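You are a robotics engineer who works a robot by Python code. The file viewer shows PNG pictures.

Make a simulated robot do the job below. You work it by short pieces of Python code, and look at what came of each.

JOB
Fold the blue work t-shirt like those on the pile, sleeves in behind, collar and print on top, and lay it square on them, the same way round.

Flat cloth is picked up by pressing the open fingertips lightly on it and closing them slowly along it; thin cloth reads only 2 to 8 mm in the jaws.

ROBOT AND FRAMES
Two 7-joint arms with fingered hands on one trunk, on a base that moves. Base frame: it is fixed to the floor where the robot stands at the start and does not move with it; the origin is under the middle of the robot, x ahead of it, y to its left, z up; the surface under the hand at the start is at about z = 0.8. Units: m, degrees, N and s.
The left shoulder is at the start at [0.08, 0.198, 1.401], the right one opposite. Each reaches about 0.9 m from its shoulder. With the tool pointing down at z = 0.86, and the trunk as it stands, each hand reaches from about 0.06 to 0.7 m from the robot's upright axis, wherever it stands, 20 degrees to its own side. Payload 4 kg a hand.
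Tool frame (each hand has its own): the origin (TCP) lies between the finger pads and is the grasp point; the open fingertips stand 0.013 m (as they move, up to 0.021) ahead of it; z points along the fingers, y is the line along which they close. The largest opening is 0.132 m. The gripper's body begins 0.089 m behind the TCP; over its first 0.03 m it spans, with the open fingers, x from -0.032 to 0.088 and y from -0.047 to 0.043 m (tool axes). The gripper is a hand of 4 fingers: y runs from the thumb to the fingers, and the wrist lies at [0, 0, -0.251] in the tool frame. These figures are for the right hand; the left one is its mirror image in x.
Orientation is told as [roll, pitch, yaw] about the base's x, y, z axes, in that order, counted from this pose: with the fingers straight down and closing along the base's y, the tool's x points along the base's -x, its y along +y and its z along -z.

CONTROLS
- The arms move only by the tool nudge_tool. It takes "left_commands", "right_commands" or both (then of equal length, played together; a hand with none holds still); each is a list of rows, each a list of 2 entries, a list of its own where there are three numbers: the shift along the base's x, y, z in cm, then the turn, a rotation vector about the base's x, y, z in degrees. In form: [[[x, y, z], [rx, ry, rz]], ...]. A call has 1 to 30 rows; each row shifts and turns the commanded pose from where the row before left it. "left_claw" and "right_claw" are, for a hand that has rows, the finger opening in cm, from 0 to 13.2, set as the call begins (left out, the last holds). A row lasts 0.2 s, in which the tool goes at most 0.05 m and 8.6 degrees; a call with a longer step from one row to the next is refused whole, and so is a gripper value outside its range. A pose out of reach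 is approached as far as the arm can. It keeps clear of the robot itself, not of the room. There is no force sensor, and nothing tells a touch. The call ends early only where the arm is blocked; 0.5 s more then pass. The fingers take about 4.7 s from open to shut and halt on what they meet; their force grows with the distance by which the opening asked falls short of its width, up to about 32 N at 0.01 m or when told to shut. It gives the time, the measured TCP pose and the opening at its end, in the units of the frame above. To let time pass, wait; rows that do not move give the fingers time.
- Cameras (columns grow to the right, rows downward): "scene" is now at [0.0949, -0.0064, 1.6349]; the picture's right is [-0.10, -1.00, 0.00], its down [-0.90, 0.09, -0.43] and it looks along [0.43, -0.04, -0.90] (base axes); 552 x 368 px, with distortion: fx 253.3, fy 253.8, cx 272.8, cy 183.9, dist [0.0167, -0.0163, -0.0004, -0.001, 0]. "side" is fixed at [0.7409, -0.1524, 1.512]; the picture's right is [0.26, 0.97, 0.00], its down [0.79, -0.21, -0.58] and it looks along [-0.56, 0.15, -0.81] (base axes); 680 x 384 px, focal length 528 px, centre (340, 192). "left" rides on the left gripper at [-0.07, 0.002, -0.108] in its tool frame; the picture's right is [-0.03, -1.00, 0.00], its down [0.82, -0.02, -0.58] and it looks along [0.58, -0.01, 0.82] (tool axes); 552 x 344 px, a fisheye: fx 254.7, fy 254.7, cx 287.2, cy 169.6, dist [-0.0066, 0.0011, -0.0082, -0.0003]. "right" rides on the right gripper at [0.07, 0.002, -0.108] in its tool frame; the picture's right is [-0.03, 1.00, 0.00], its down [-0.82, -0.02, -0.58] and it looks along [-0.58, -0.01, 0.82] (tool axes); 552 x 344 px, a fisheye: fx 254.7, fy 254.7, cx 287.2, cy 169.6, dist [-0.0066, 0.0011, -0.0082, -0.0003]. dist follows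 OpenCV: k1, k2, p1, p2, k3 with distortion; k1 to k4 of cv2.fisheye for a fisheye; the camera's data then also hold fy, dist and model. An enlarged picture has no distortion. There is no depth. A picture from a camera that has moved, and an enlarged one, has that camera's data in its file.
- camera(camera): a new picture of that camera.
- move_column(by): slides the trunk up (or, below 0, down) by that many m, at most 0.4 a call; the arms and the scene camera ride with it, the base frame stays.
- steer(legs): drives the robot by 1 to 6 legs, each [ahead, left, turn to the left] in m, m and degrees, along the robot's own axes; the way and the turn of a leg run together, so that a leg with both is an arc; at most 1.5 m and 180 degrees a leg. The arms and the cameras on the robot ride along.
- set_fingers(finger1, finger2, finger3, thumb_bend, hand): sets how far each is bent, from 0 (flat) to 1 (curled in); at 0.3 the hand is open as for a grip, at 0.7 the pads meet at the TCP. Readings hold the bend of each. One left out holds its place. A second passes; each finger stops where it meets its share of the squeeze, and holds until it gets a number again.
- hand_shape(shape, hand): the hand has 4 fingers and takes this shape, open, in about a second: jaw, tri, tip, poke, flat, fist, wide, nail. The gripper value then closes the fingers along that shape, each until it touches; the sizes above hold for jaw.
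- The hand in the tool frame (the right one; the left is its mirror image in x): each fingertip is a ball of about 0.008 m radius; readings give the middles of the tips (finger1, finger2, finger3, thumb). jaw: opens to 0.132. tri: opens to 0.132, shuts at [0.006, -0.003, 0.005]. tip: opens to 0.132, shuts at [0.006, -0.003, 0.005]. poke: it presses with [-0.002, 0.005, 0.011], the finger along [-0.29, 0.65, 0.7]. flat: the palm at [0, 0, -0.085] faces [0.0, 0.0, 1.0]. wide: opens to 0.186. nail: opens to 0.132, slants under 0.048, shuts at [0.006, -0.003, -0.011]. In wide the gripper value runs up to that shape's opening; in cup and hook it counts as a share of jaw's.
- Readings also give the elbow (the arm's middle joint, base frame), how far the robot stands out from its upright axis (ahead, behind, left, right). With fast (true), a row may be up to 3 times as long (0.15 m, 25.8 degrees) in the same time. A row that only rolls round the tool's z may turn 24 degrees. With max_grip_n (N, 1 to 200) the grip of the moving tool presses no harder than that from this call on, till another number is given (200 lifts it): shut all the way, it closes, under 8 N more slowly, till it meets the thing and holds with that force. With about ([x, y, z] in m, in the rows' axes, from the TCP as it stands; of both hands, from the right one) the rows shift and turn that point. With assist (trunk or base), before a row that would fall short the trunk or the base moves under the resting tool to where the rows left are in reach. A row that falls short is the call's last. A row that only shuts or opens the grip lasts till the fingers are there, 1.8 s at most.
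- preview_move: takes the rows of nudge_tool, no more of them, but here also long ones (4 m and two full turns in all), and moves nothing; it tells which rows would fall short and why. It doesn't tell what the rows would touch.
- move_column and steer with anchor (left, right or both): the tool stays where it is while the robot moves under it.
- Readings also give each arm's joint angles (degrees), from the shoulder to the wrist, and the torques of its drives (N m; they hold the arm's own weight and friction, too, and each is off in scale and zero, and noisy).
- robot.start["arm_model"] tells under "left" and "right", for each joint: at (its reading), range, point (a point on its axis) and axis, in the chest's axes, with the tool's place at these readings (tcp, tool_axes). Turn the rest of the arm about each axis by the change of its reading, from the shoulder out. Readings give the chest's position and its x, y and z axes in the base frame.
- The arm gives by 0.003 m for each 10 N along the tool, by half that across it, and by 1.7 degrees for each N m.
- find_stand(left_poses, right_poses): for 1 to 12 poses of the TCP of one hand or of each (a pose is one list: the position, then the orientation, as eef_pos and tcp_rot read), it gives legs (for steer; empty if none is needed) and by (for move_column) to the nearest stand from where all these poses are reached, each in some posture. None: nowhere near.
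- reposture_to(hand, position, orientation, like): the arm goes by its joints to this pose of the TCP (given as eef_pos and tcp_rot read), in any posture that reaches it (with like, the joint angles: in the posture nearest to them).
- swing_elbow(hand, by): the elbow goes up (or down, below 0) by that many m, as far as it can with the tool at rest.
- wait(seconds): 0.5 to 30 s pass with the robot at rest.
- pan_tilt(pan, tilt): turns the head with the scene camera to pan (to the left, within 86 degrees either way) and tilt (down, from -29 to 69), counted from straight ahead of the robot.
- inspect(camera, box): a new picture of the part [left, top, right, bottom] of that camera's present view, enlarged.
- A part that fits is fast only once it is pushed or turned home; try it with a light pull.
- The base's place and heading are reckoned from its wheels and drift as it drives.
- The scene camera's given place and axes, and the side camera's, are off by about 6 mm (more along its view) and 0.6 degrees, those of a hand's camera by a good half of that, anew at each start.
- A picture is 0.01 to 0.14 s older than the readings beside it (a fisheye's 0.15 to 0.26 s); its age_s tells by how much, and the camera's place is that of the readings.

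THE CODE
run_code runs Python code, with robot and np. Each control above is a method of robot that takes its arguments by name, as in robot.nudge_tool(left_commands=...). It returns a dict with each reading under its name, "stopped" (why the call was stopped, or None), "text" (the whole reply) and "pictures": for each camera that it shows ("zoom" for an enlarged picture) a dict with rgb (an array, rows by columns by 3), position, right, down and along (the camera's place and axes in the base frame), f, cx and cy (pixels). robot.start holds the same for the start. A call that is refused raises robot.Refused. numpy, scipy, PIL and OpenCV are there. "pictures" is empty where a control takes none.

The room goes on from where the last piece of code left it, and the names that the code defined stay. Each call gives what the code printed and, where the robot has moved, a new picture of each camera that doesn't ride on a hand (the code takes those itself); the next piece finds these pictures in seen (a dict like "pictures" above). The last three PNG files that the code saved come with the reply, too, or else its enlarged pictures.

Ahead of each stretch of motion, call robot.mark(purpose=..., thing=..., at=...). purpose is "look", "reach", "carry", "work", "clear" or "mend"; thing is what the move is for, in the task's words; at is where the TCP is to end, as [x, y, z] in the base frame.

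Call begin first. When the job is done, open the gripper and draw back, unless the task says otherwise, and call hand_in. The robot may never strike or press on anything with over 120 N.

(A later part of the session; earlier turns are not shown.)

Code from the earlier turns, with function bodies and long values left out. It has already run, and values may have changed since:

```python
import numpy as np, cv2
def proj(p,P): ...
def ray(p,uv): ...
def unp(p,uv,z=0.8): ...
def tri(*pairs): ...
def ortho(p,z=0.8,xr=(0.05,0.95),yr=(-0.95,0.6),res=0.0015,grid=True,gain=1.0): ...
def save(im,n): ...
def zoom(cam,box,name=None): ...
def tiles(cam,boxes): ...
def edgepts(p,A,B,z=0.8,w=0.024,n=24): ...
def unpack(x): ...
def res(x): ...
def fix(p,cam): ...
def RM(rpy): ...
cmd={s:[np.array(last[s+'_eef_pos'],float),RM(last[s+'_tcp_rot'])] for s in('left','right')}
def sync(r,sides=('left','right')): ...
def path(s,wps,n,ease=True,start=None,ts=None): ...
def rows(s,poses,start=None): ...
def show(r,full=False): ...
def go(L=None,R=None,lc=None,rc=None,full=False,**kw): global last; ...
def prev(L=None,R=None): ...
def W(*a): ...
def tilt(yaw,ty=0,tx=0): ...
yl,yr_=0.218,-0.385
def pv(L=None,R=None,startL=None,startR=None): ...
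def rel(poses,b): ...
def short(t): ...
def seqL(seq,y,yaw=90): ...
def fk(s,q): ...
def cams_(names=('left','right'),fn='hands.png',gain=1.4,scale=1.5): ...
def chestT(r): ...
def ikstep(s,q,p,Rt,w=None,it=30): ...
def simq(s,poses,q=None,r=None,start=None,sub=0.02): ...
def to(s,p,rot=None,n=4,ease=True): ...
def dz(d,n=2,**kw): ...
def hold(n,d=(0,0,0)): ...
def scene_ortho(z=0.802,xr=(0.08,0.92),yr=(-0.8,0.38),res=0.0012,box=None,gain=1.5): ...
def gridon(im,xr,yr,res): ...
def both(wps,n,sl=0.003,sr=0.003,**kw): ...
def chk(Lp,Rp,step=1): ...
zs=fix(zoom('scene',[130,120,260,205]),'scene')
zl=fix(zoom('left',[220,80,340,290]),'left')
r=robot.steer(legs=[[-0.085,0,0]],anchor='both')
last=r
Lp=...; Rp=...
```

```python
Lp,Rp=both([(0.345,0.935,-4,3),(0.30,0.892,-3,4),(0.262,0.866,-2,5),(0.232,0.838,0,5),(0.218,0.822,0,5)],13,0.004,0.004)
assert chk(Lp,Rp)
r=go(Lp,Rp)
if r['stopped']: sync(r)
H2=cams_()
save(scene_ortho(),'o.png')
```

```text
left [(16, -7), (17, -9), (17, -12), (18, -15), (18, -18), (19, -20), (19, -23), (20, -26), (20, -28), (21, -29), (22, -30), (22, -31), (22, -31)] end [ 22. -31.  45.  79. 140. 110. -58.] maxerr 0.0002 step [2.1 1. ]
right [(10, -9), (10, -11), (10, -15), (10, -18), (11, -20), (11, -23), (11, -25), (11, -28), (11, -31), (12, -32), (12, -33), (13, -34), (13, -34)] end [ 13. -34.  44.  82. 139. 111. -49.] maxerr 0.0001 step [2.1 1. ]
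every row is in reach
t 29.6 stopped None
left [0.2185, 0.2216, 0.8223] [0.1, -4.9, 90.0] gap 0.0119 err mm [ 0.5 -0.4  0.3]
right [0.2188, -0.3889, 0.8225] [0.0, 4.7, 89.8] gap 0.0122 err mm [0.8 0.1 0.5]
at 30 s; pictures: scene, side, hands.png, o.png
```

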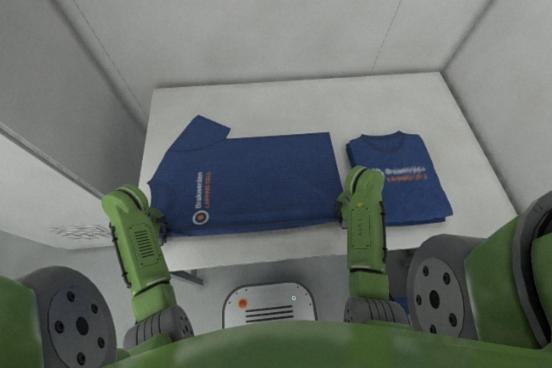

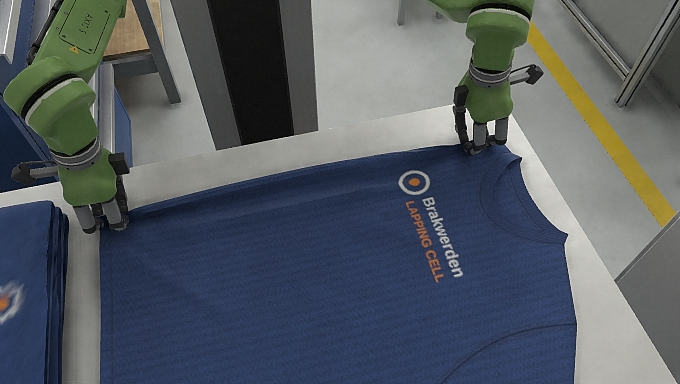

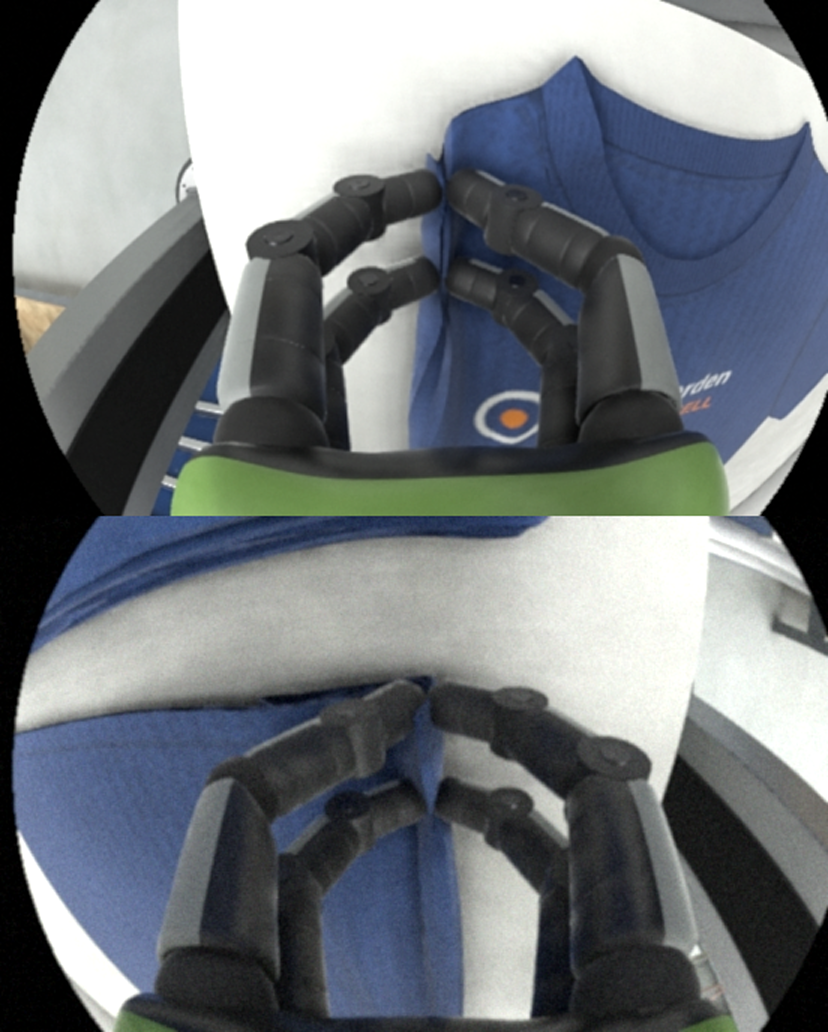

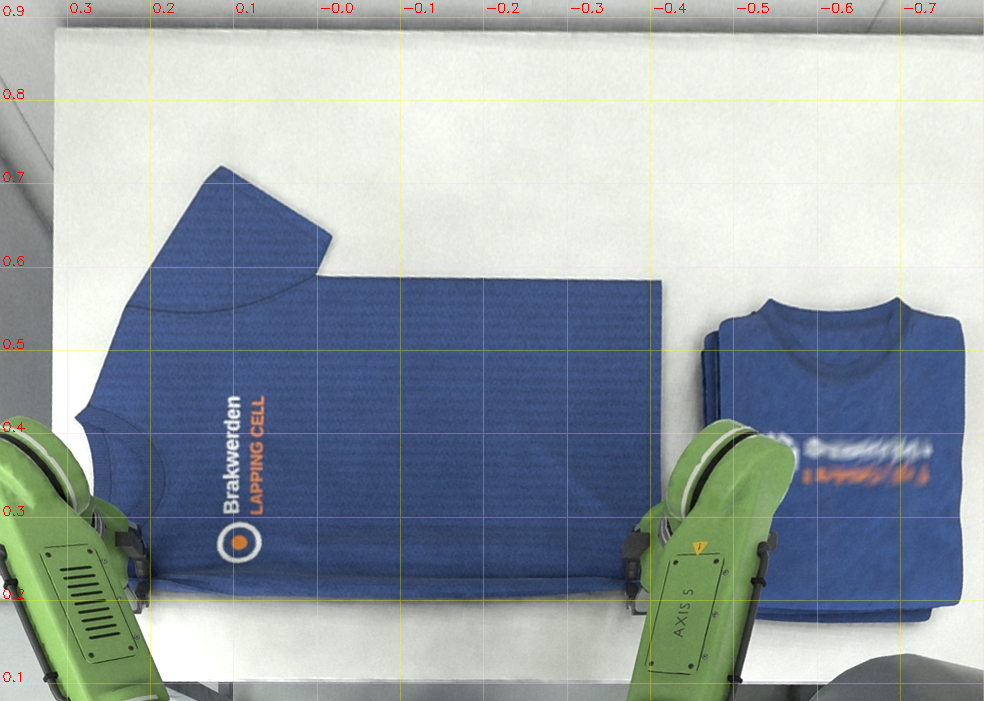

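```python
robot.mark(purpose='clear',thing='blue work t-shirt, near fold',at=[0.21,yl,0.87])
Lp,Rp=both([(0.208,0.824,0,6),(0.200,0.828,0,8),(0.202,0.845,0,8),(0.225,0.875,0,6)],10,0.002,0.002,ts=[0,0.2,0.45,0.7,1])
assert chk(Lp,Rp)
r=go(Lp,Rp,lc=4.5,rc=4.5)
if r['stopped']: sync(r)
H2=cams_()
save(scene_ortho(),'o.png')
```

```text
left [(22, -32), (22, -33), (22, -34), (21, -35), (21, -36), (21, -37), (21, -37), (21, -36), (21, -35), (21, -35)] end [ 21. -35.  52.  83. 133. 121. -63.] maxerr 0.0001 step [1.5 1.1]
right [(13, -34), (12, -35), (12, -36), (11, -38), (10, -38), (10, -39), (11, -39), (11, -39), (11, -38), (11, -37)] end [ 11. -37.  52.  85. 132. 122. -55.] maxerr 0.0002 step [1.5 1.1]
every row is in reach
t 32.2 stopped None
left [0.2259, 0.2198, 0.8755] [0.0, -6.1, 90.0] gap 0.0454 err mm [ 0.9 -0.2  0.5]
right [0.2259, -0.387, 0.8754] [-0.1, 5.9, 89.8] gap 0.0446 err mm [0.9 0.  0.4]
at 32 s; pictures: scene, side, hands.png, o.png
```

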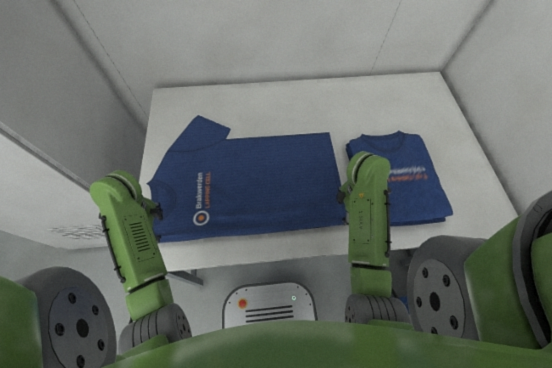

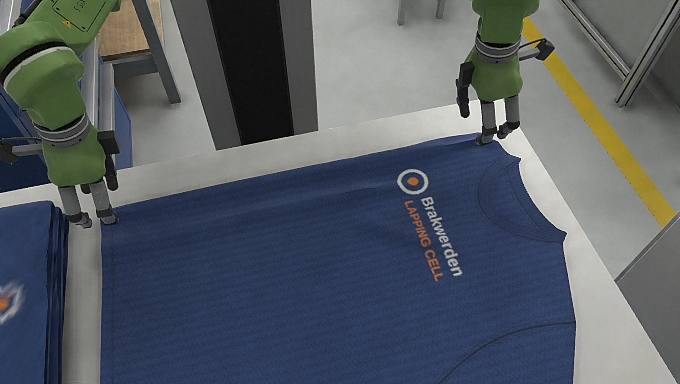

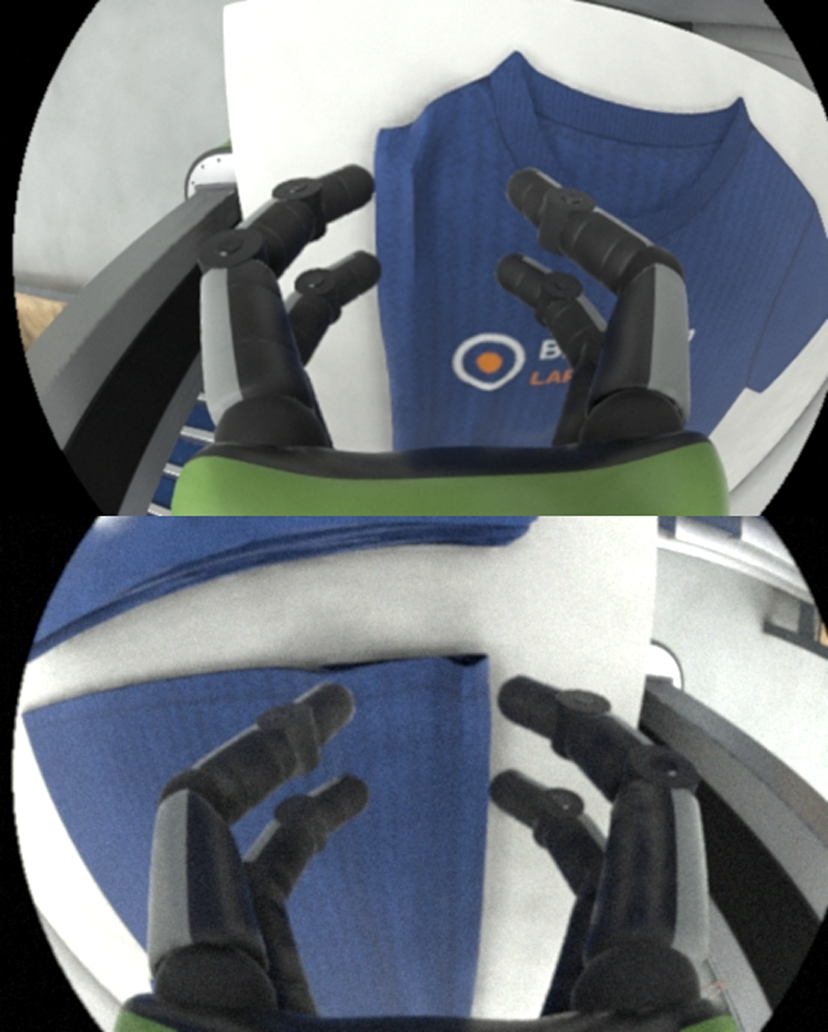

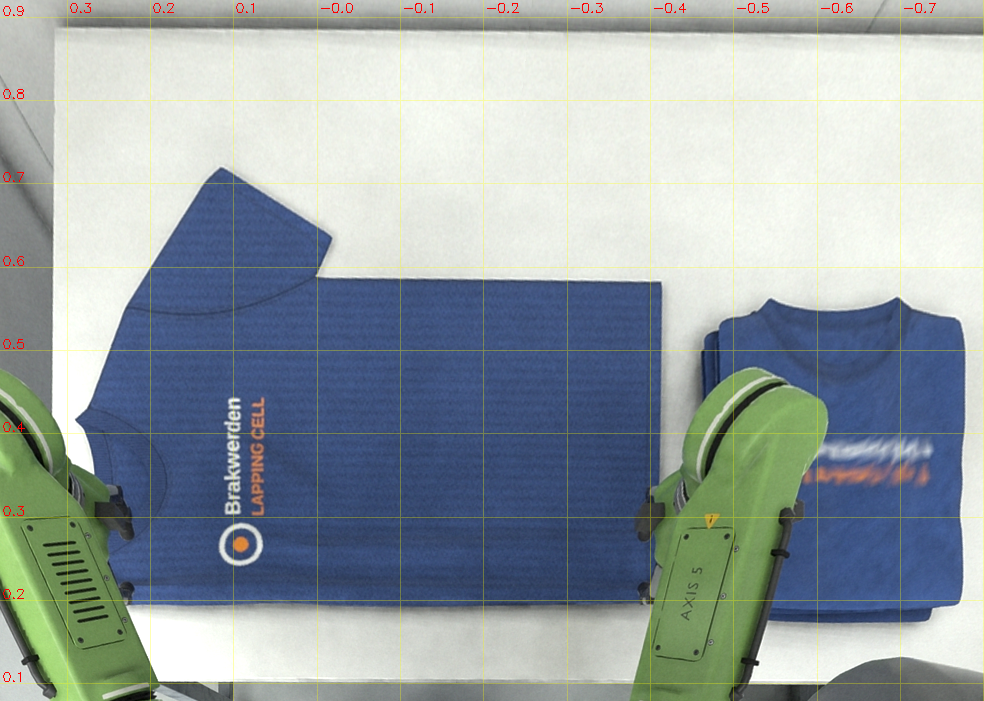

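```python
save(scene_ortho(z=0.854,xr=(0.1,0.6),yr=(-0.82,-0.38),res=0.0007),'pile.png')
sd=robot.camera(camera='side')['pictures']['side']
save(ortho(fix(sd,'side'),z=0.804,xr=(0.1,0.68),yr=(-0.5,0.35),res=0.001,gain=1.4),'o.png')
print(last['robot x, y, heading'],last['chest position'])
ym=-0.067
for b in [(-0.131,-0.109,-0.4,0),(-0.11,-0.19,0,0),(-0.11,-0.19,12,0),(-0.09,-0.2,25,0)]:
    for xl,xr2 in[(0.23,0.45),(0.25,0.43)]:
        for yl_,yr2 in[(180,180),(0,180),(180,0),(0,0)]:
            Lq=W(((xl,0.1,0.9),tilt(90+(yl_-90)*0.6)),((xl,ym,0.86),tilt(yl_)),((xl,ym,0.818),tilt(yl_)))
            Rq=W(((xr2,-0.25,0.9),tilt(90+(yr2-90)*0.6)),((xr2,ym,0.86),tilt(yr2)),((xr2,ym,0.818),tilt(yr2)))
            print(b,xl,xr2,yl_,yr2,short(pv(rel(Lq,b),rel(Rq,b)))[:200])
```

```text
[-0.1305, -0.1094, -0.4] [-0.1315, -0.1083, 1.3934]
(-0.131, -0.109, -0.4, 0) 0.23 0.45 180 180 every row is in reach
(-0.131, -0.109, -0.4, 0) 0.23 0.45 0 180 every row is in reach
(-0.131, -0.109, -0.4, 0) 0.23 0.45 180 0 every row is in reach
(-0.131, -0.109, -0.4, 0) 0.23 0.45 0 0 every row is in reach
(-0.131, -0.109, -0.4, 0) 0.25 0.43 180 180 left : row 2, 3 (row 2: the arm would meet the other arm; short by 0.007 m and 2.0 deg; another posture of the arm reaches the last pose)
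(-0.131, -0.109, -0.4, 0) 0.25 0.43 0 180 left : row 2, 3 (row 2: the arm would meet the other arm; short by 0.007 m and 2.0 deg; another posture of the arm reaches the last pose)
(-0.131, -0.109, -0.4, 0) 0.25 0.43 180 0 left : row 2, 3 (row 2: the arm would meet the other arm; short by 0.004 m and 1.0 deg; another posture of the arm reaches the last pose)
(-0.131, -0.109, -0.4, 0) 0.25 0.43 0 0 left : row 2, 3 (row 2: the arm would meet the other arm; short by 0.006 m and 1.0 deg; another posture of the arm reaches the last pose)
(-0.11, -0.19, 0, 0) 0.23 0.45 180 180 right : row 3 (row 3: the arm is stretched; short by 0.031 m and 0.0 deg; the last pose is in reach with the trunk moved by -0.05 m)
(-0.11, -0.19, 0, 0) 0.23 0.45 0 180 right : row 3 (row 3: the arm is stretched; short by 0.031 m and 0.0 deg; the last pose is in reach with the trunk moved by -0.05 m)
(-0.11, -0.19, 0, 0) 0.23 0.45 180 0 right : row 3 (row 3: the arm is stretched; short by 0.031 m and 0.0 deg; the last pose is in reach with the trunk moved by -0.05 m)
(-0.11, -0.19, 0, 0) 0.23 0.45 0 0 right : row 3 (row 3: the arm is stretched; short by 0.031 m and 0.0 deg; the last pose is in reach with the trunk moved by -0.05 m)
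(-0.11, -0.19, 0, 0) 0.25 0.43 180 180 every row is in reach
(-0.11, -0.19, 0, 0) 0.25 0.43 0 180 every row is in reach
(-0.11, -0.19, 0, 0) 0.25 0.43 180 0 every row is in reach
(-0.11, -0.19, 0, 0) 0.25 0.43 0 0 every row is in reach
(-0.11, -0.19, 12, 0) 0.23 0.45 180 180 every row is in reach
(-0.11, -0.19, 12, 0) 0.23 0.45 0 180 every row is in reach
(-0.11, -0.19, 12, 0) 0.23 0.45 180 0 every row is in reach
(-0.11, -0.19, 12, 0) 0.23 0.45 0 0 every row is in reach
(-0.11, -0.19, 12, 0) 0.25 0.43 180 180 every row is in reach
(-0.11, -0.19, 12, 0) 0.25 0.43 0 180 every row is in reach
(-0.11, -0.19, 12, 0) 0.25 0.43 180 0 every row is in reach
(-0.11, -0.19, 12, 0) 0.25 0.43 0 0 every row is in reach
(-0.09, -0.2, 25, 0) 0.23 0.45 180 180 every row is in reach
(-0.09, -0.2, 25, 0) 0.23 0.45 0 180 every row is in reach
(-0.09, -0.2, 25, 0) 0.23 0.45 180 0 every row is in reach
(-0.09, -0.2, 25, 0) 0.23 0.45 0 0 every row is in reach
(-0.09, -0.2, 25, 0) 0.25 0.43 180 180 every row is in reach
(-0.09, -0.2, 25, 0) 0.25 0.43 0 180 every row is in reach
(-0.09, -0.2, 25, 0) 0.25 0.43 180 0 every row is in reach
(-0.09, -0.2, 25, 0) 0.25 0.43 0 0 every row is in reach
at 32 s; pictures: scene, side, pile.png, o.png
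```

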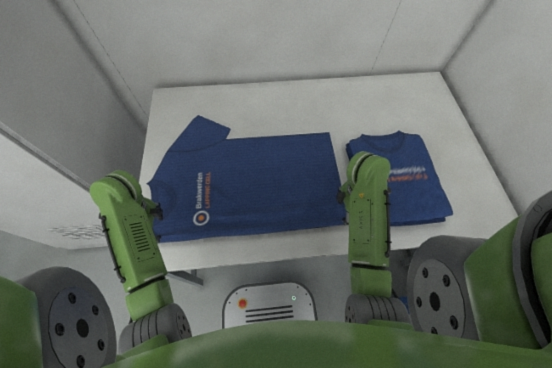

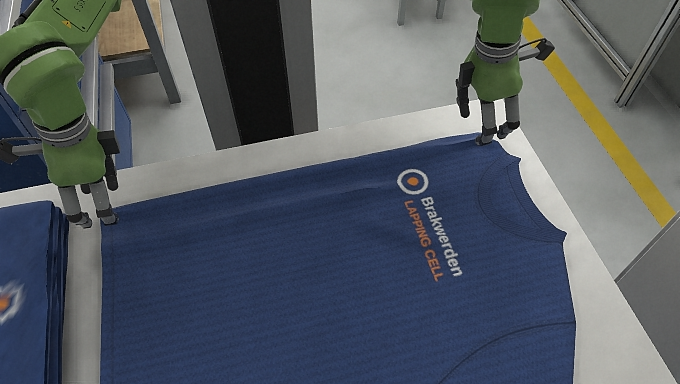

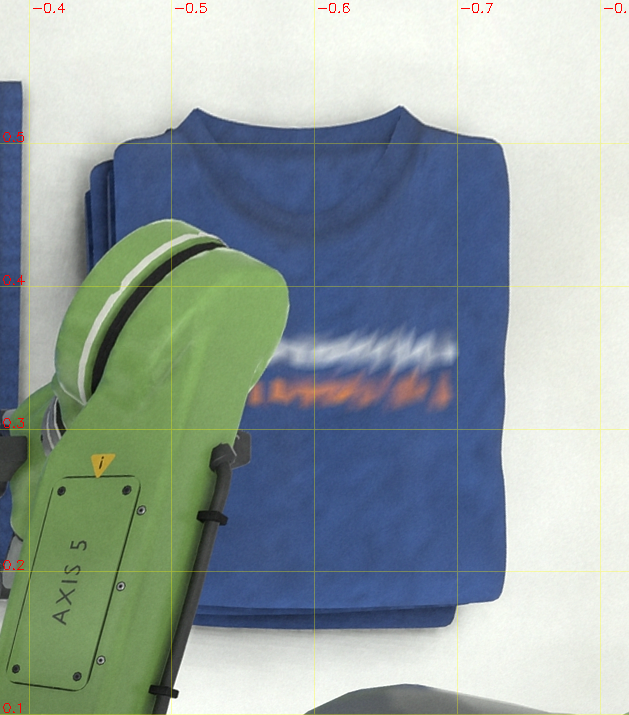

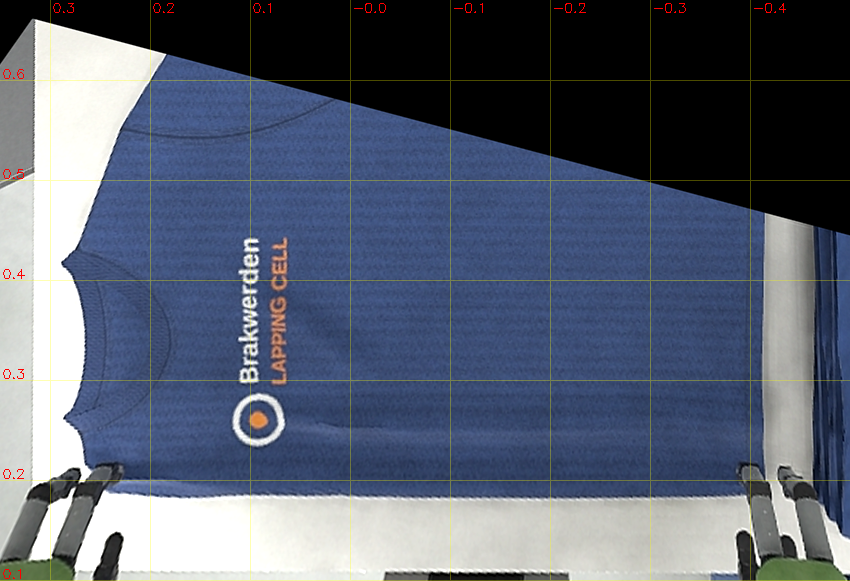

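```python
xf=0.471
Lp,Rp=both([(0.36,0.885,0,3),(0.455,0.862,0,0),(xf,0.835,0,0),(xf,0.8128,0,0)],14,0,0,ts=[0,0.33,0.62,0.8,1])
assert chk(Lp,Rp)
robot.mark(purpose='reach',thing='blue work t-shirt, far fold line at shoulder and hem',at=[xf,yl,0.813])
r=go(Lp,Rp,full=True)
if r['stopped']: sync(r)
H2=cams_()
```

```text
left [(20, -33), (19, -29), (18, -22), (17, -14), (16, -6), (15, 3), (15, 13), (14, 22), (14, 27), (14, 32), (14, 35), (14, 37), (14, 38), (14, 38)] end [ 14.  38.   9.  28. 153.  90. -41.] maxerr 0.0002 step [3.5 0.9]
right [(11, -34), (10, -29), (10, -23), (9, -15), (9, -7), (9, 2), (9, 11), (9, 19), (9, 25), (9, 29), (9, 31), (9, 33), (9, 34), (9, 34)] end [  9.  34.  11.  33. 152.  94. -37.] maxerr 0.0001 step [3.5 0.9]
every row is in reach
t 35.2 stopped None
left [0.4728, 0.2184, 0.8158] [-0.1, 0.0, 90.1] gap 0.0454 err mm [1.8 0.4 3. ]
   q [14.0, 39.0, 8.4, 27.4, 153.9, 89.0, -40.0] tau [0.28, 20.81, 10.96, 4.83, -0.02, -0.24, 0.11] elbow [0.194, 0.15, 1.182] 
   tips [[-0.0173, 0.0304, 0.0053], [0.0178, 0.0304, 0.0058], [0.0182, -0.0313, 0.0044], [-0.0178, -0.0302, 0.0053]] [0.56, 0.57, 0.56, 0.56]
right [0.4734, -0.3853, 0.8167] [-0.1, -0.1, 89.9] gap 0.045 err mm [ 2.4 -0.3  3.9]
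   q [8.6, 34.9, 10.4, 32.4, 152.5, 92.6, -36.2] tau [0.5, 14.43, 10.43, 4.26, 0.19, -0.35, 0.1] elbow [0.185, -0.342, 1.169] 
   tips [[0.0176, 0.0305, 0.0054], [-0.0184, 0.0299, 0.0054], [-0.0177, -0.0306, 0.005], [0.0175, -0.0306, 0.0054]] [0.56, 0.57, 0.57, 0.56]
at 35 s; pictures: scene, side, hands.png
```

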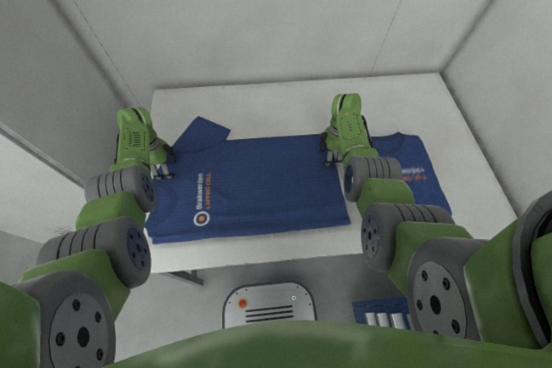

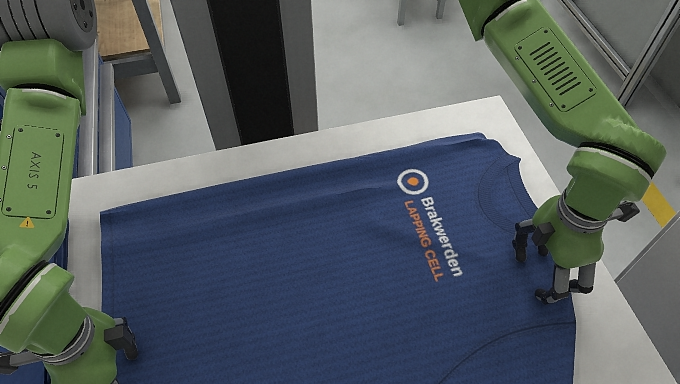

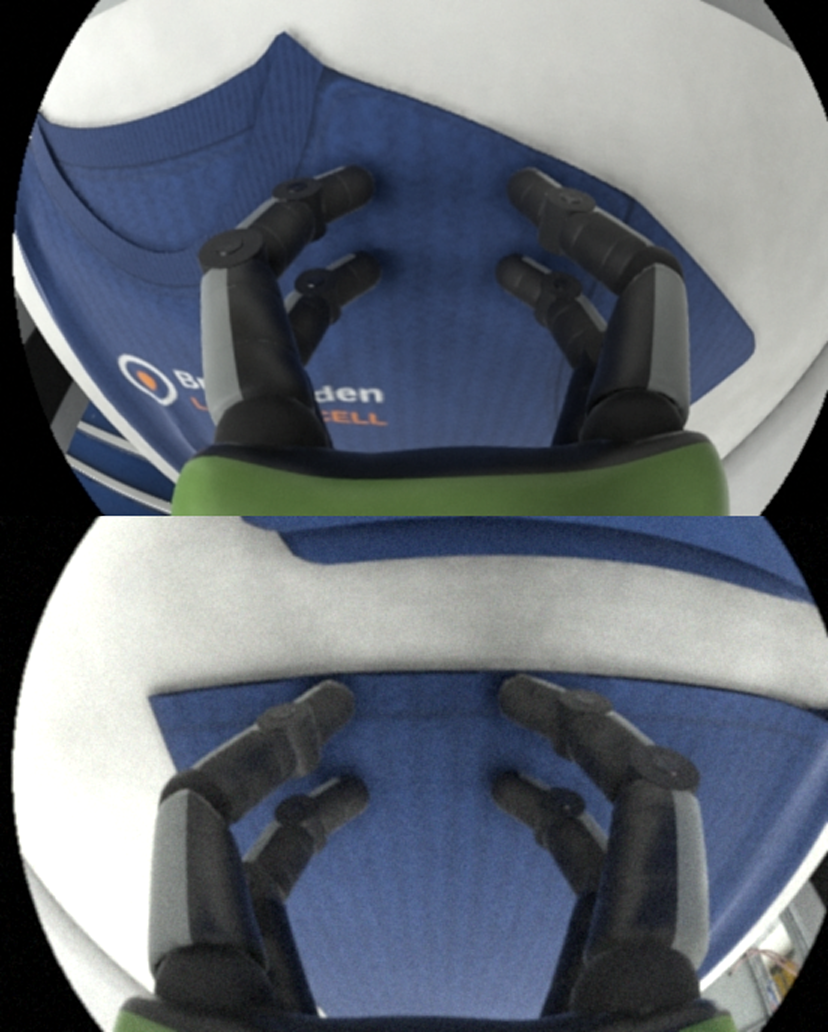

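```python
def ramp(d,n,extra=0):
    d=np.array(d); return tuple([(cmd[s][0]+d*min(1,(q+1)/n),cmd[s][1]) for q in range(n+extra)] for s in('left','right'))
robot.mark(purpose='reach',thing='blue work t-shirt, pinch the far fold line',at=[xf-0.022,yl,0.813])
r=go(*ramp((-0.011,0,-0.0003),3),lc=2.6,rc=2.6)
r=go(*ramp((-0.011,0,0),3,4),lc=0,rc=0,full=True)
H2=cams_()
```

```text
t 36.3 stopped None
left [0.4622, 0.2183, 0.8124] [-0.1, -0.1, 90.1] gap 0.0212 err mm [ 2.2  0.3 -0.1]
right [0.4619, -0.3847, 0.8126] [0.0, -0.1, 89.9] gap 0.022 err mm [1.9 0.3 0.1]
t 38.0 stopped None
left [0.451, 0.2184, 0.8143] [-0.2, -0.2, 90.1] gap 0.0119 err mm [2.  0.4 1.8]
   q [14.5, 27.8, 16.6, 35.4, 151.2, 95.2, -43.0] tau [0.51, 19.81, 10.69, 4.87, -0.22, 0.12, 0.08] elbow [0.163, 0.144, 1.156] 
   tips [[-0.018, 0.0054, 0.0013], [0.0183, 0.0067, 0.0016], [0.0189, -0.0082, 0.0025], [-0.0181, -0.0086, 0.0033]] [0.72, 0.71, 0.71, 0.67]
right [0.4513, -0.385, 0.8138] [-0.1, -0.1, 89.9] gap 0.0151 err mm [2.3 0.  1.3]
   q [8.9, 25.2, 16.6, 39.8, 150.3, 97.8, -38.8] tau [1.18, 14.46, 11.58, 5.2, 0.0, 0.11, 0.05] elbow [0.155, -0.339, 1.146] 
   tips [[0.0172, 0.0065, 0.0008], [-0.0177, 0.0076, 0.001], [-0.018, -0.0093, 0.0016], [0.0182, -0.0086, 0.0016]] [0.72, 0.72, 0.71, 0.66]
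at 38 s; pictures: scene, side, hands.png
```

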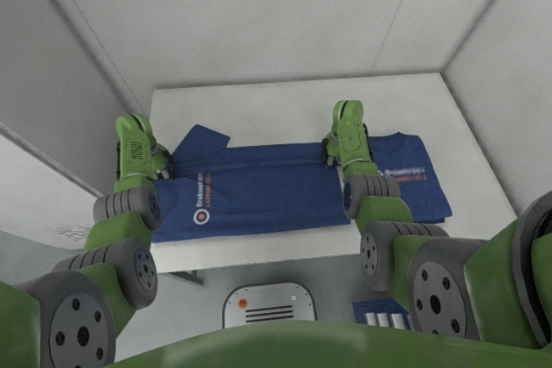

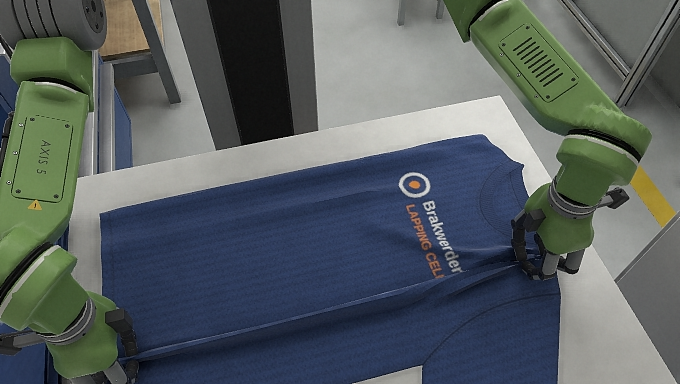

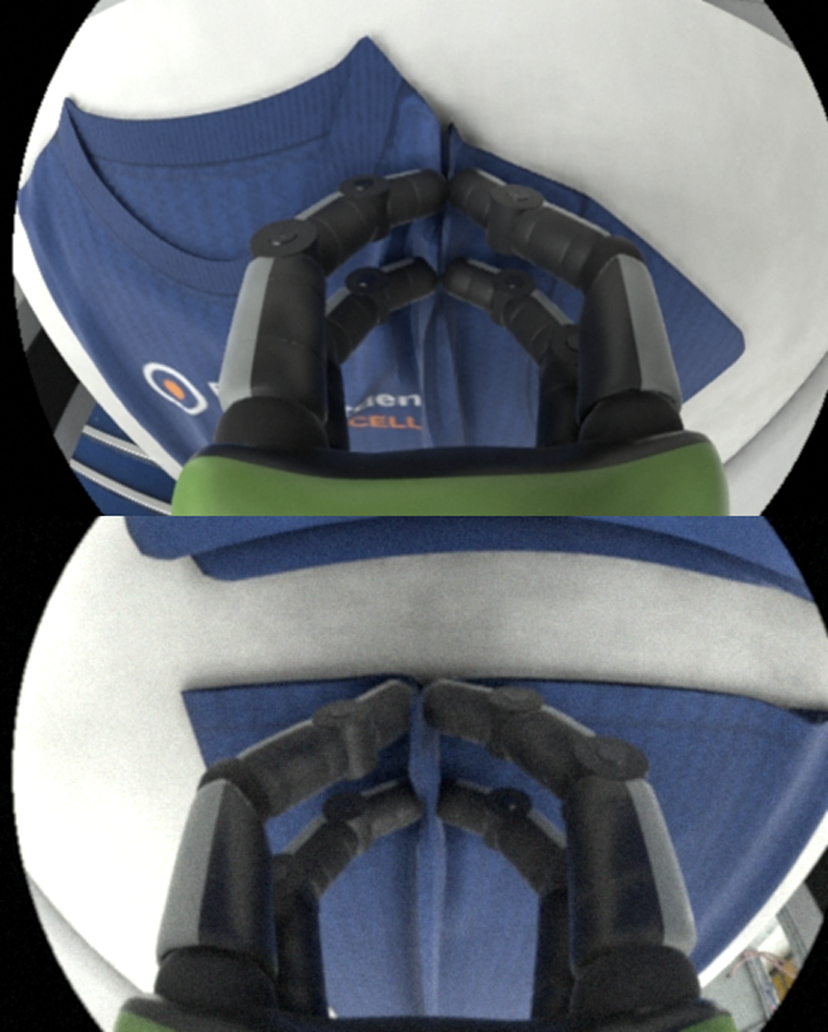

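```python
Lp,Rp=both([(0.435,0.845,0,0),(0.402,0.887,0,1),(0.322,0.975,0,5)],11,0.004,0.004)
assert chk(Lp,Rp)
robot.mark(purpose='work',thing='blue work t-shirt, fold the far side and sleeve in behind',at=[0.205,yl,1.055])
r=go(Lp,Rp,full=True)
if r['stopped']: sync(r)
H2=cams_()
save(scene_ortho(),'o.png')
```

```text
left [(15, 27), (15, 23), (15, 18), (16, 12), (16, 6), (16, 0), (16, -5), (16, -10), (17, -15), (17, -18), (17, -19)] end [ 17. -19.  65.  65. 120. 141. -73.] maxerr 0.0001 step [2.5 0.8]
right [(9, 24), (9, 20), (10, 16), (10, 10), (10, 4), (10, -1), (10, -6), (9, -11), (9, -16), (9, -19), (9, -21)] end [  9. -21.  63.  69. 117. 145. -69.] maxerr 0.0001 step [2.5 0.8]
every row is in reach
t 40.8 stopped None
left [0.323, 0.2217, 0.9749] [0.1, -4.8, 90.2] gap 0.0115 err mm [ 1.  -0.3 -0.1]
   q [16.7, -18.7, 64.8, 65.1, 119.9, 141.7, -73.4] tau [0.84, 13.63, 13.97, 6.63, -0.65, -0.4, 0.03] elbow [0.036, 0.115, 1.15] 
   tips [[-0.018, 0.0054, 0.0013], [0.0183, 0.0067, 0.0016], [0.0189, -0.0082, 0.0025], [-0.0186, -0.0086, 0.0033]] [0.72, 0.71, 0.71, 0.67]
right [0.3233, -0.3888, 0.9747] [0.1, 4.8, 90.0] gap 0.0151 err mm [ 1.3  0.2 -0.3]
   q [9.3, -20.2, 63.4, 69.1, 117.1, 145.1, -69.1] tau [1.56, 9.37, 14.41, 6.52, -0.47, -0.36, 0.03] elbow [0.029, -0.32, 1.144] 
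   tips [[0.0172, 0.0065, 0.0008], [-0.0177, 0.0076, 0.001], [-0.018, -0.0093, 0.0016], [0.0182, -0.0086, 0.0016]] [0.72, 0.71, 0.71, 0.66]
at 41 s; pictures: scene, side, hands.png, o.png
```

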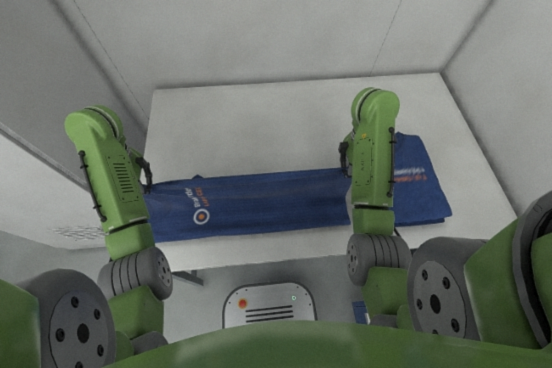

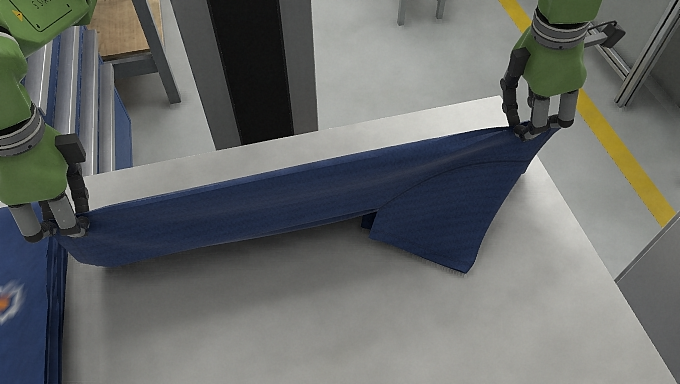

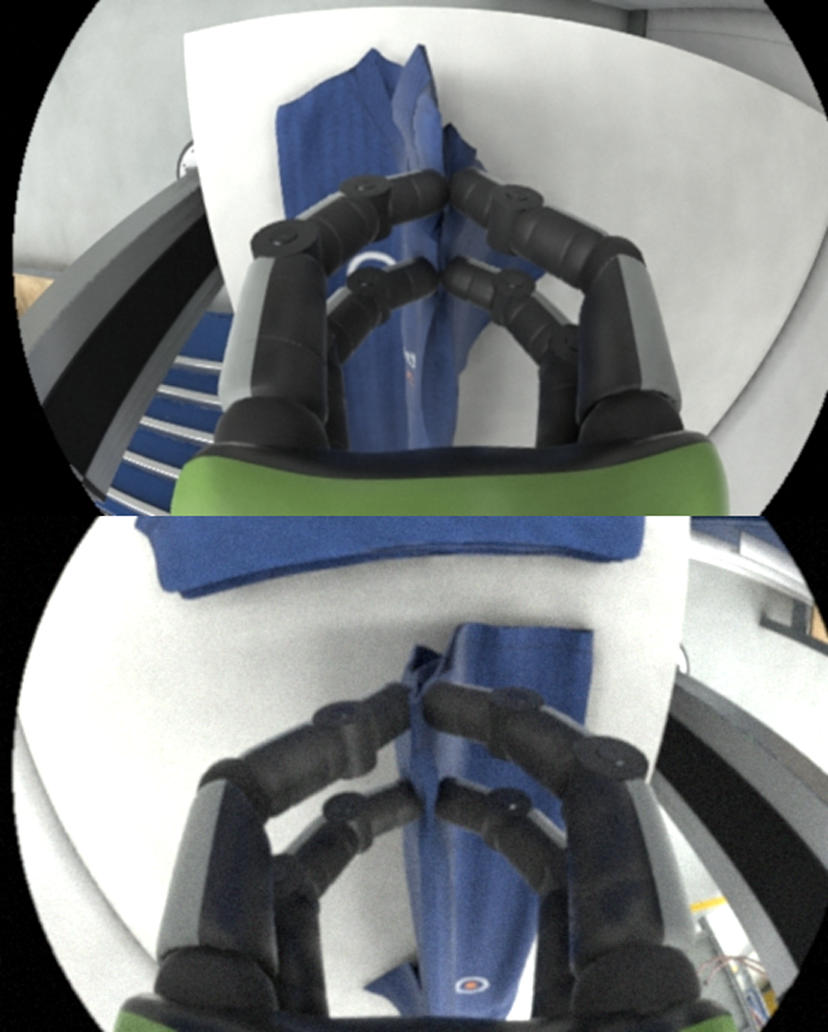

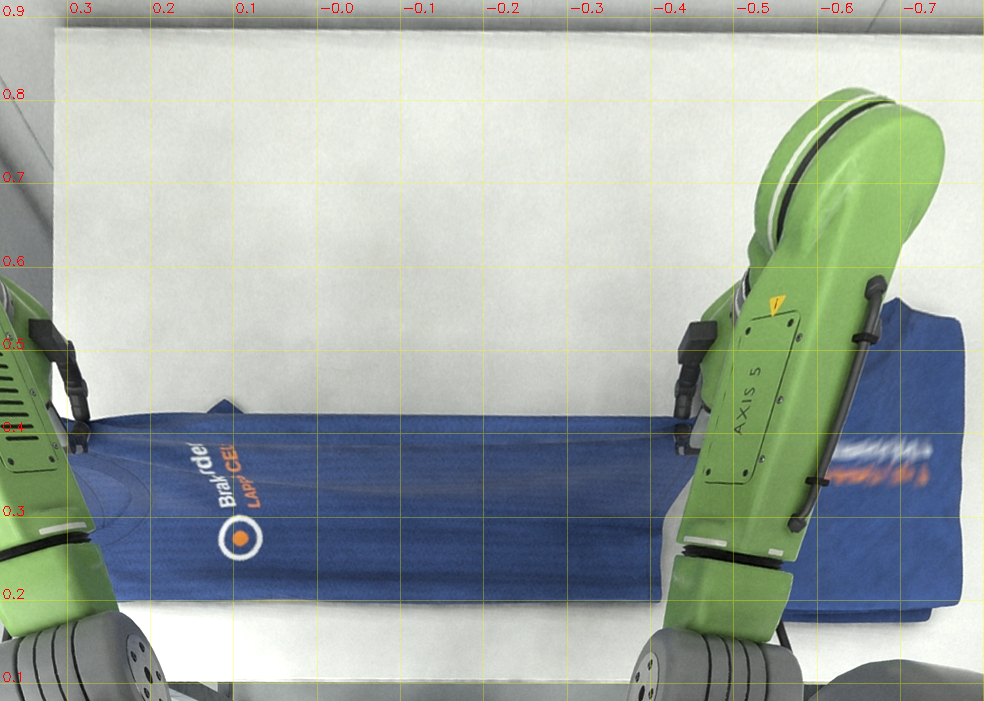

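```python
robot.mark(purpose='work',thing='blue work t-shirt, fold the far side and sleeve in behind',at=[0.205,yl,1.055])
r=robot.steer(legs=[[-0.07,0,0]]); last=r; sync(r); show(r,True); print(r['robot x, y, heading'],r['chest position'])
Lp,Rp=both([(0.228,1.02,0,9),(0.212,1.052,0,12)],7,0.004,0.004)
ok=chk(Lp,Rp)
```

```text
t 43.1 stopped None
left [0.249, 0.221, 0.9765] [-0.1, -4.8, 90.2] gap 0.0115 err mm [0. 0. 0.]
   q [16.7, -18.6, 64.7, 64.9, 119.9, 141.7, -73.3] tau [-0.12, 13.21, 13.96, 6.88, -0.42, -0.6, 0.09] elbow [-0.034, 0.115, 1.15] 
   tips [[-0.018, 0.0054, 0.0013], [0.0183, 0.0067, 0.0016], [0.0189, -0.0082, 0.0025], [-0.0186, -0.0086, 0.0033]] [0.72, 0.71, 0.71, 0.67]
right [0.2491, -0.3895, 0.9764] [-0.1, 4.8, 90.0] gap 0.0151 err mm [0. 0. 0.]
   q [9.3, -20.1, 63.3, 69.0, 117.1, 145.1, -69.1] tau [1.01, 9.78, 14.08, 6.87, -0.3, -0.53, 0.08] elbow [-0.041, -0.32, 1.144] 
   tips [[0.0172, 0.0065, 0.0008], [-0.0177, 0.0076, 0.001], [-0.018, -0.0093, 0.0016], [0.0182, -0.0086, 0.0016]] [0.72, 0.71, 0.71, 0.66]
[-0.2071, -0.108, 0.0] [-0.2059, -0.1088, 1.3992]
left [(17, -19), (16, -21), (16, -24), (15, -28), (14, -31), (14, -33), (14, -34)] end [ 14. -34.  86.  66. 103. 153. -83.] maxerr 0.0002 step [1.9 1.7]
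right [(9, -21), (9, -23), (8, -26), (7, -30), (6, -33), (5, -35), (5, -36)] end [  5. -36.  87.  67.  99. 157. -79.] maxerr 0.0000 step [1.9 1.7]
every row is in reach
at 44 s; pictures: scene, side
```

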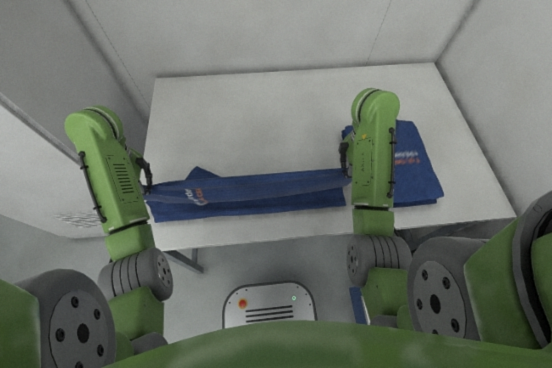

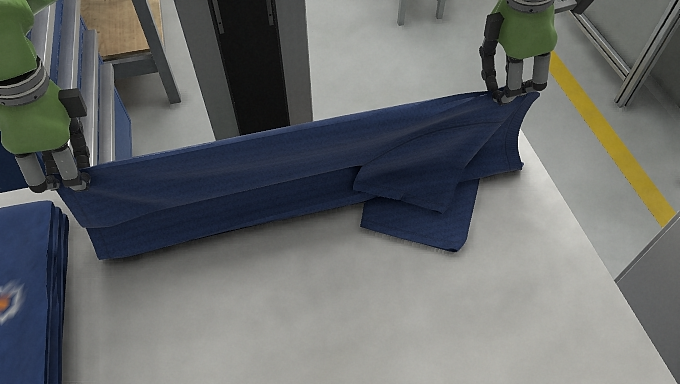

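```python
r=go(Lp,Rp,full=True)
if r['stopped']: sync(r)
H2=cams_()
z1=zoom('side',[290,20,600,270]); save(np.clip(z1['rgb']*1.7,0,255).astype(np.uint8),'z.png')
save(scene_ortho(),'o.png')
```

```text
t 46.2 stopped None
left [0.2162, 0.222, 1.05] [0.3, -11.8, 90.0] gap 0.0097 err mm [ 4.2  0.  -2. ]
   q [13.8, -32.2, 82.4, 68.8, 100.3, 155.9, -86.4] tau [0.65, 10.92, 14.08, 6.58, -0.85, -0.67, 0.03] elbow [-0.061, 0.103, 1.181] 
   tips [[-0.0178, 0.0023, 0.0013], [0.0183, 0.0067, 0.0016], [0.0189, -0.0082, 0.0025], [-0.0194, -0.0045, 0.0008]] [0.73, 0.71, 0.71, 0.69]
right [0.2164, -0.388, 1.0506] [0.1, 11.9, 90.0] gap 0.0151 err mm [ 4.4  1.  -1.4]
   q [4.9, -37.1, 87.7, 66.7, 100.3, 155.5, -77.5] tau [1.58, 7.76, 14.54, 6.42, -0.66, -0.6, 0.03] elbow [-0.072, -0.311, 1.19] 
   tips [[0.0172, 0.0065, 0.0008], [-0.0177, 0.0076, 0.001], [-0.018, -0.0093, 0.0016], [0.0182, -0.0086, 0.0016]] [0.72, 0.72, 0.71, 0.66]
at 48 s; pictures: scene, side, hands.png, z.png, o.png
```

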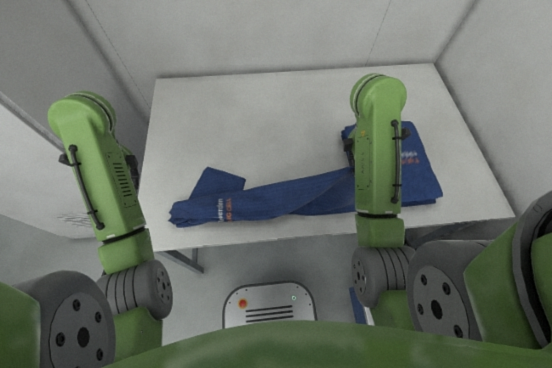

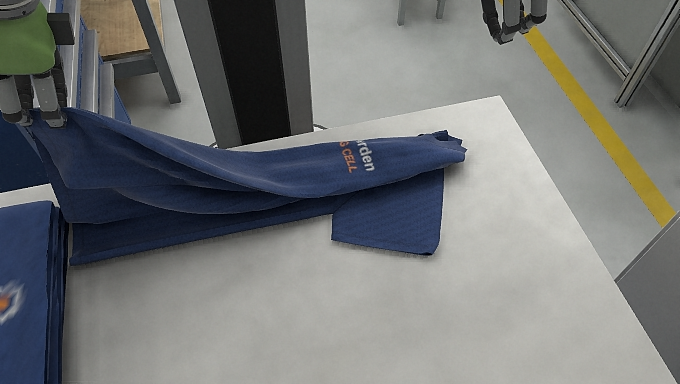

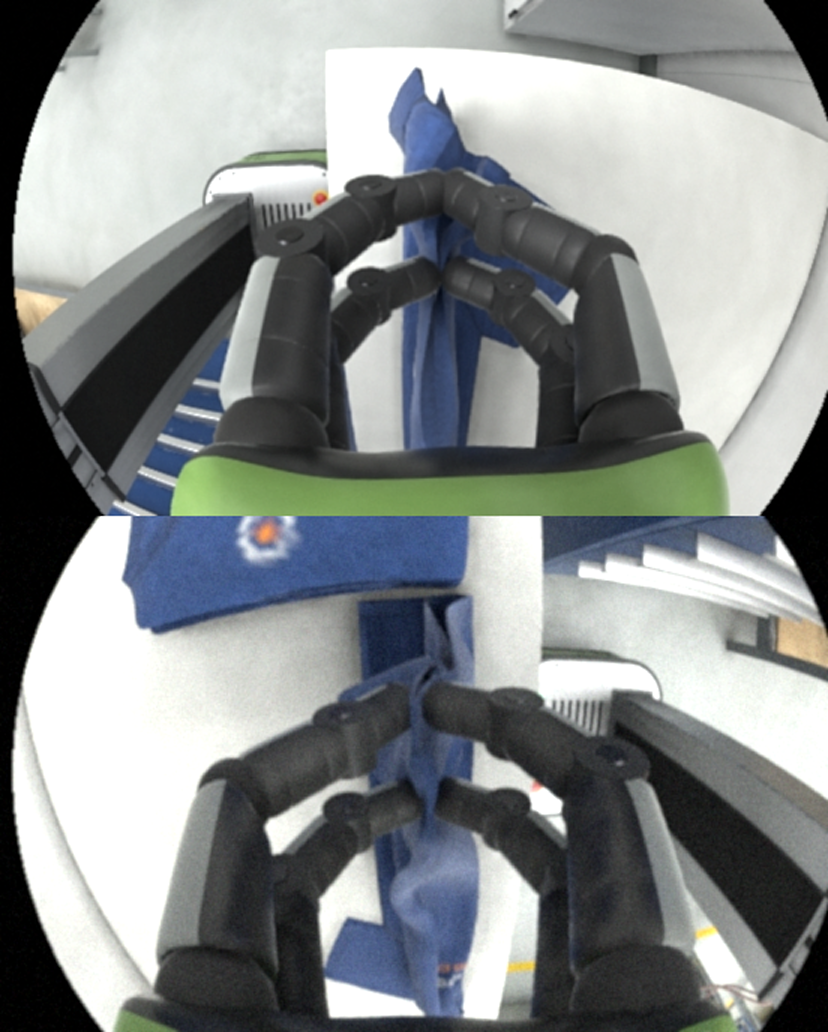

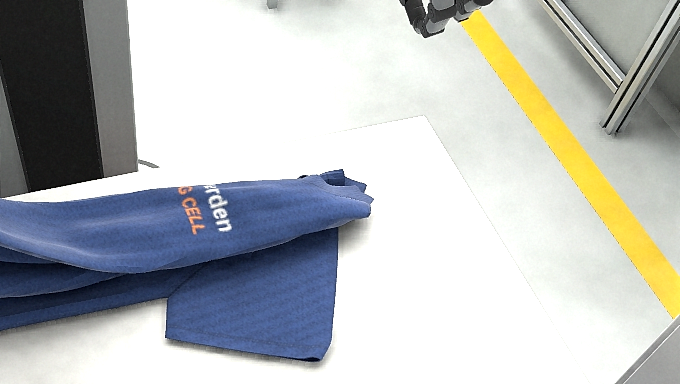

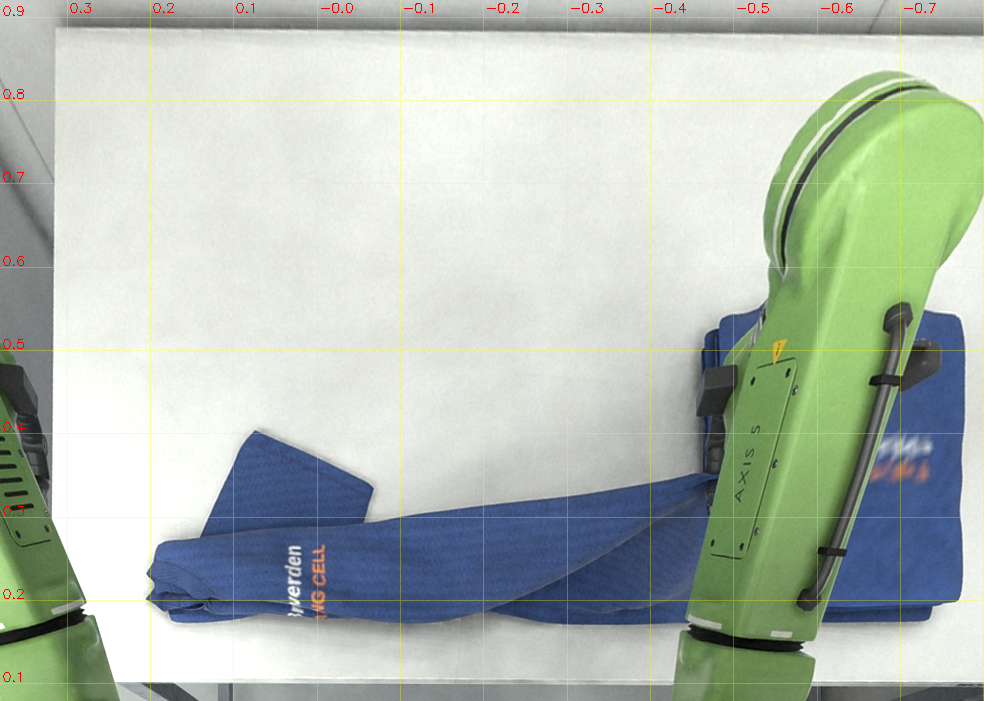

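```python
def br(p,g=1.6): return np.clip(p['rgb']*g,0,255).astype(np.uint8)
zl=zoom('left',[230,30,350,130]); zs=zoom('side',[385,110,495,200]); zc=zoom('scene',[160,160,260,240])
save(br(zl,1.5),'a.png'); save(br(zs,1.9),'b.png'); save(br(zc,1.9),'c.png')
```

```text
at 48 s; pictures: a.png, b.png, c.png
```

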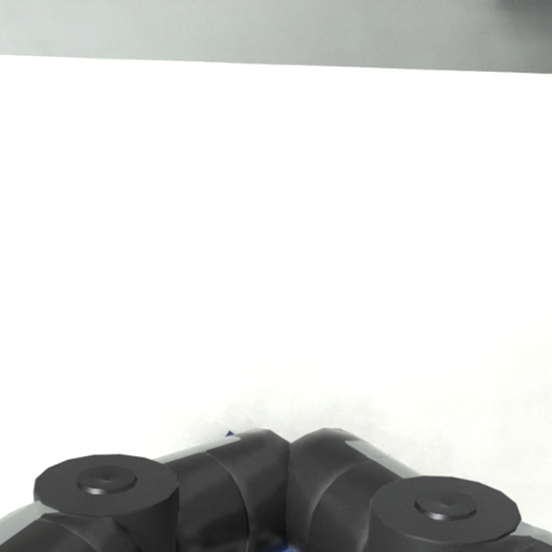

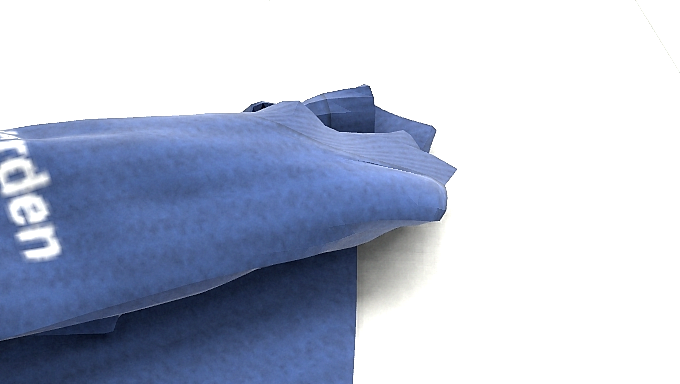

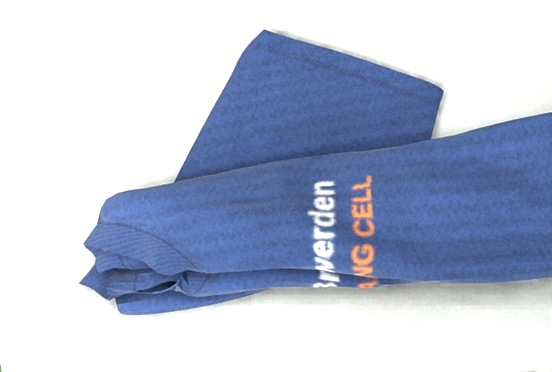

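```python
ps,pc=fix(zs,'side'),fix(zc,'scene')
for nme,u,v in [('far collar pt',(457,168),(85,243)),('corner a',(446,187),(99,222)),('corner b',(439,220),(106,199)),('near collar pt',(437,127),(80,282)),('near shoulder',(368,86),(118,312)),('collar front',(268,110),(198,268))]:
    X,e=tri((ps,u),(pc,v)); print(nme,X,np.round(e,4))
zs2=zoom('side',[290,110,490,270]); save(br(zs2,1.8),'b.png')
zl=zoom('left',[235,100,365,230]); save(br(zl,1.7),'a.png')
save(scene_ortho(z=0.825,xr=(0.1,0.45),yr=(-0.15,0.3),res=0.0005,gain=1.7),'o.png')
```

```text
far collar pt [0.2278 0.2006 0.8136] [0.0014 0.0014]
corner a [0.2406 0.1892 0.8202] [0.0014 0.0014]
corner b [0.2568 0.1817 0.8226] [0.0012 0.0012]
near collar pt [0.2004 0.2044 0.8071] [0.0015 0.0015]
near shoulder [0.175  0.179  0.8101] [0.006 0.006]
collar front [0.1953 0.1207 0.8329] [0.0099 0.0099]
at 48 s; pictures: b.png, a.png, o.png
```

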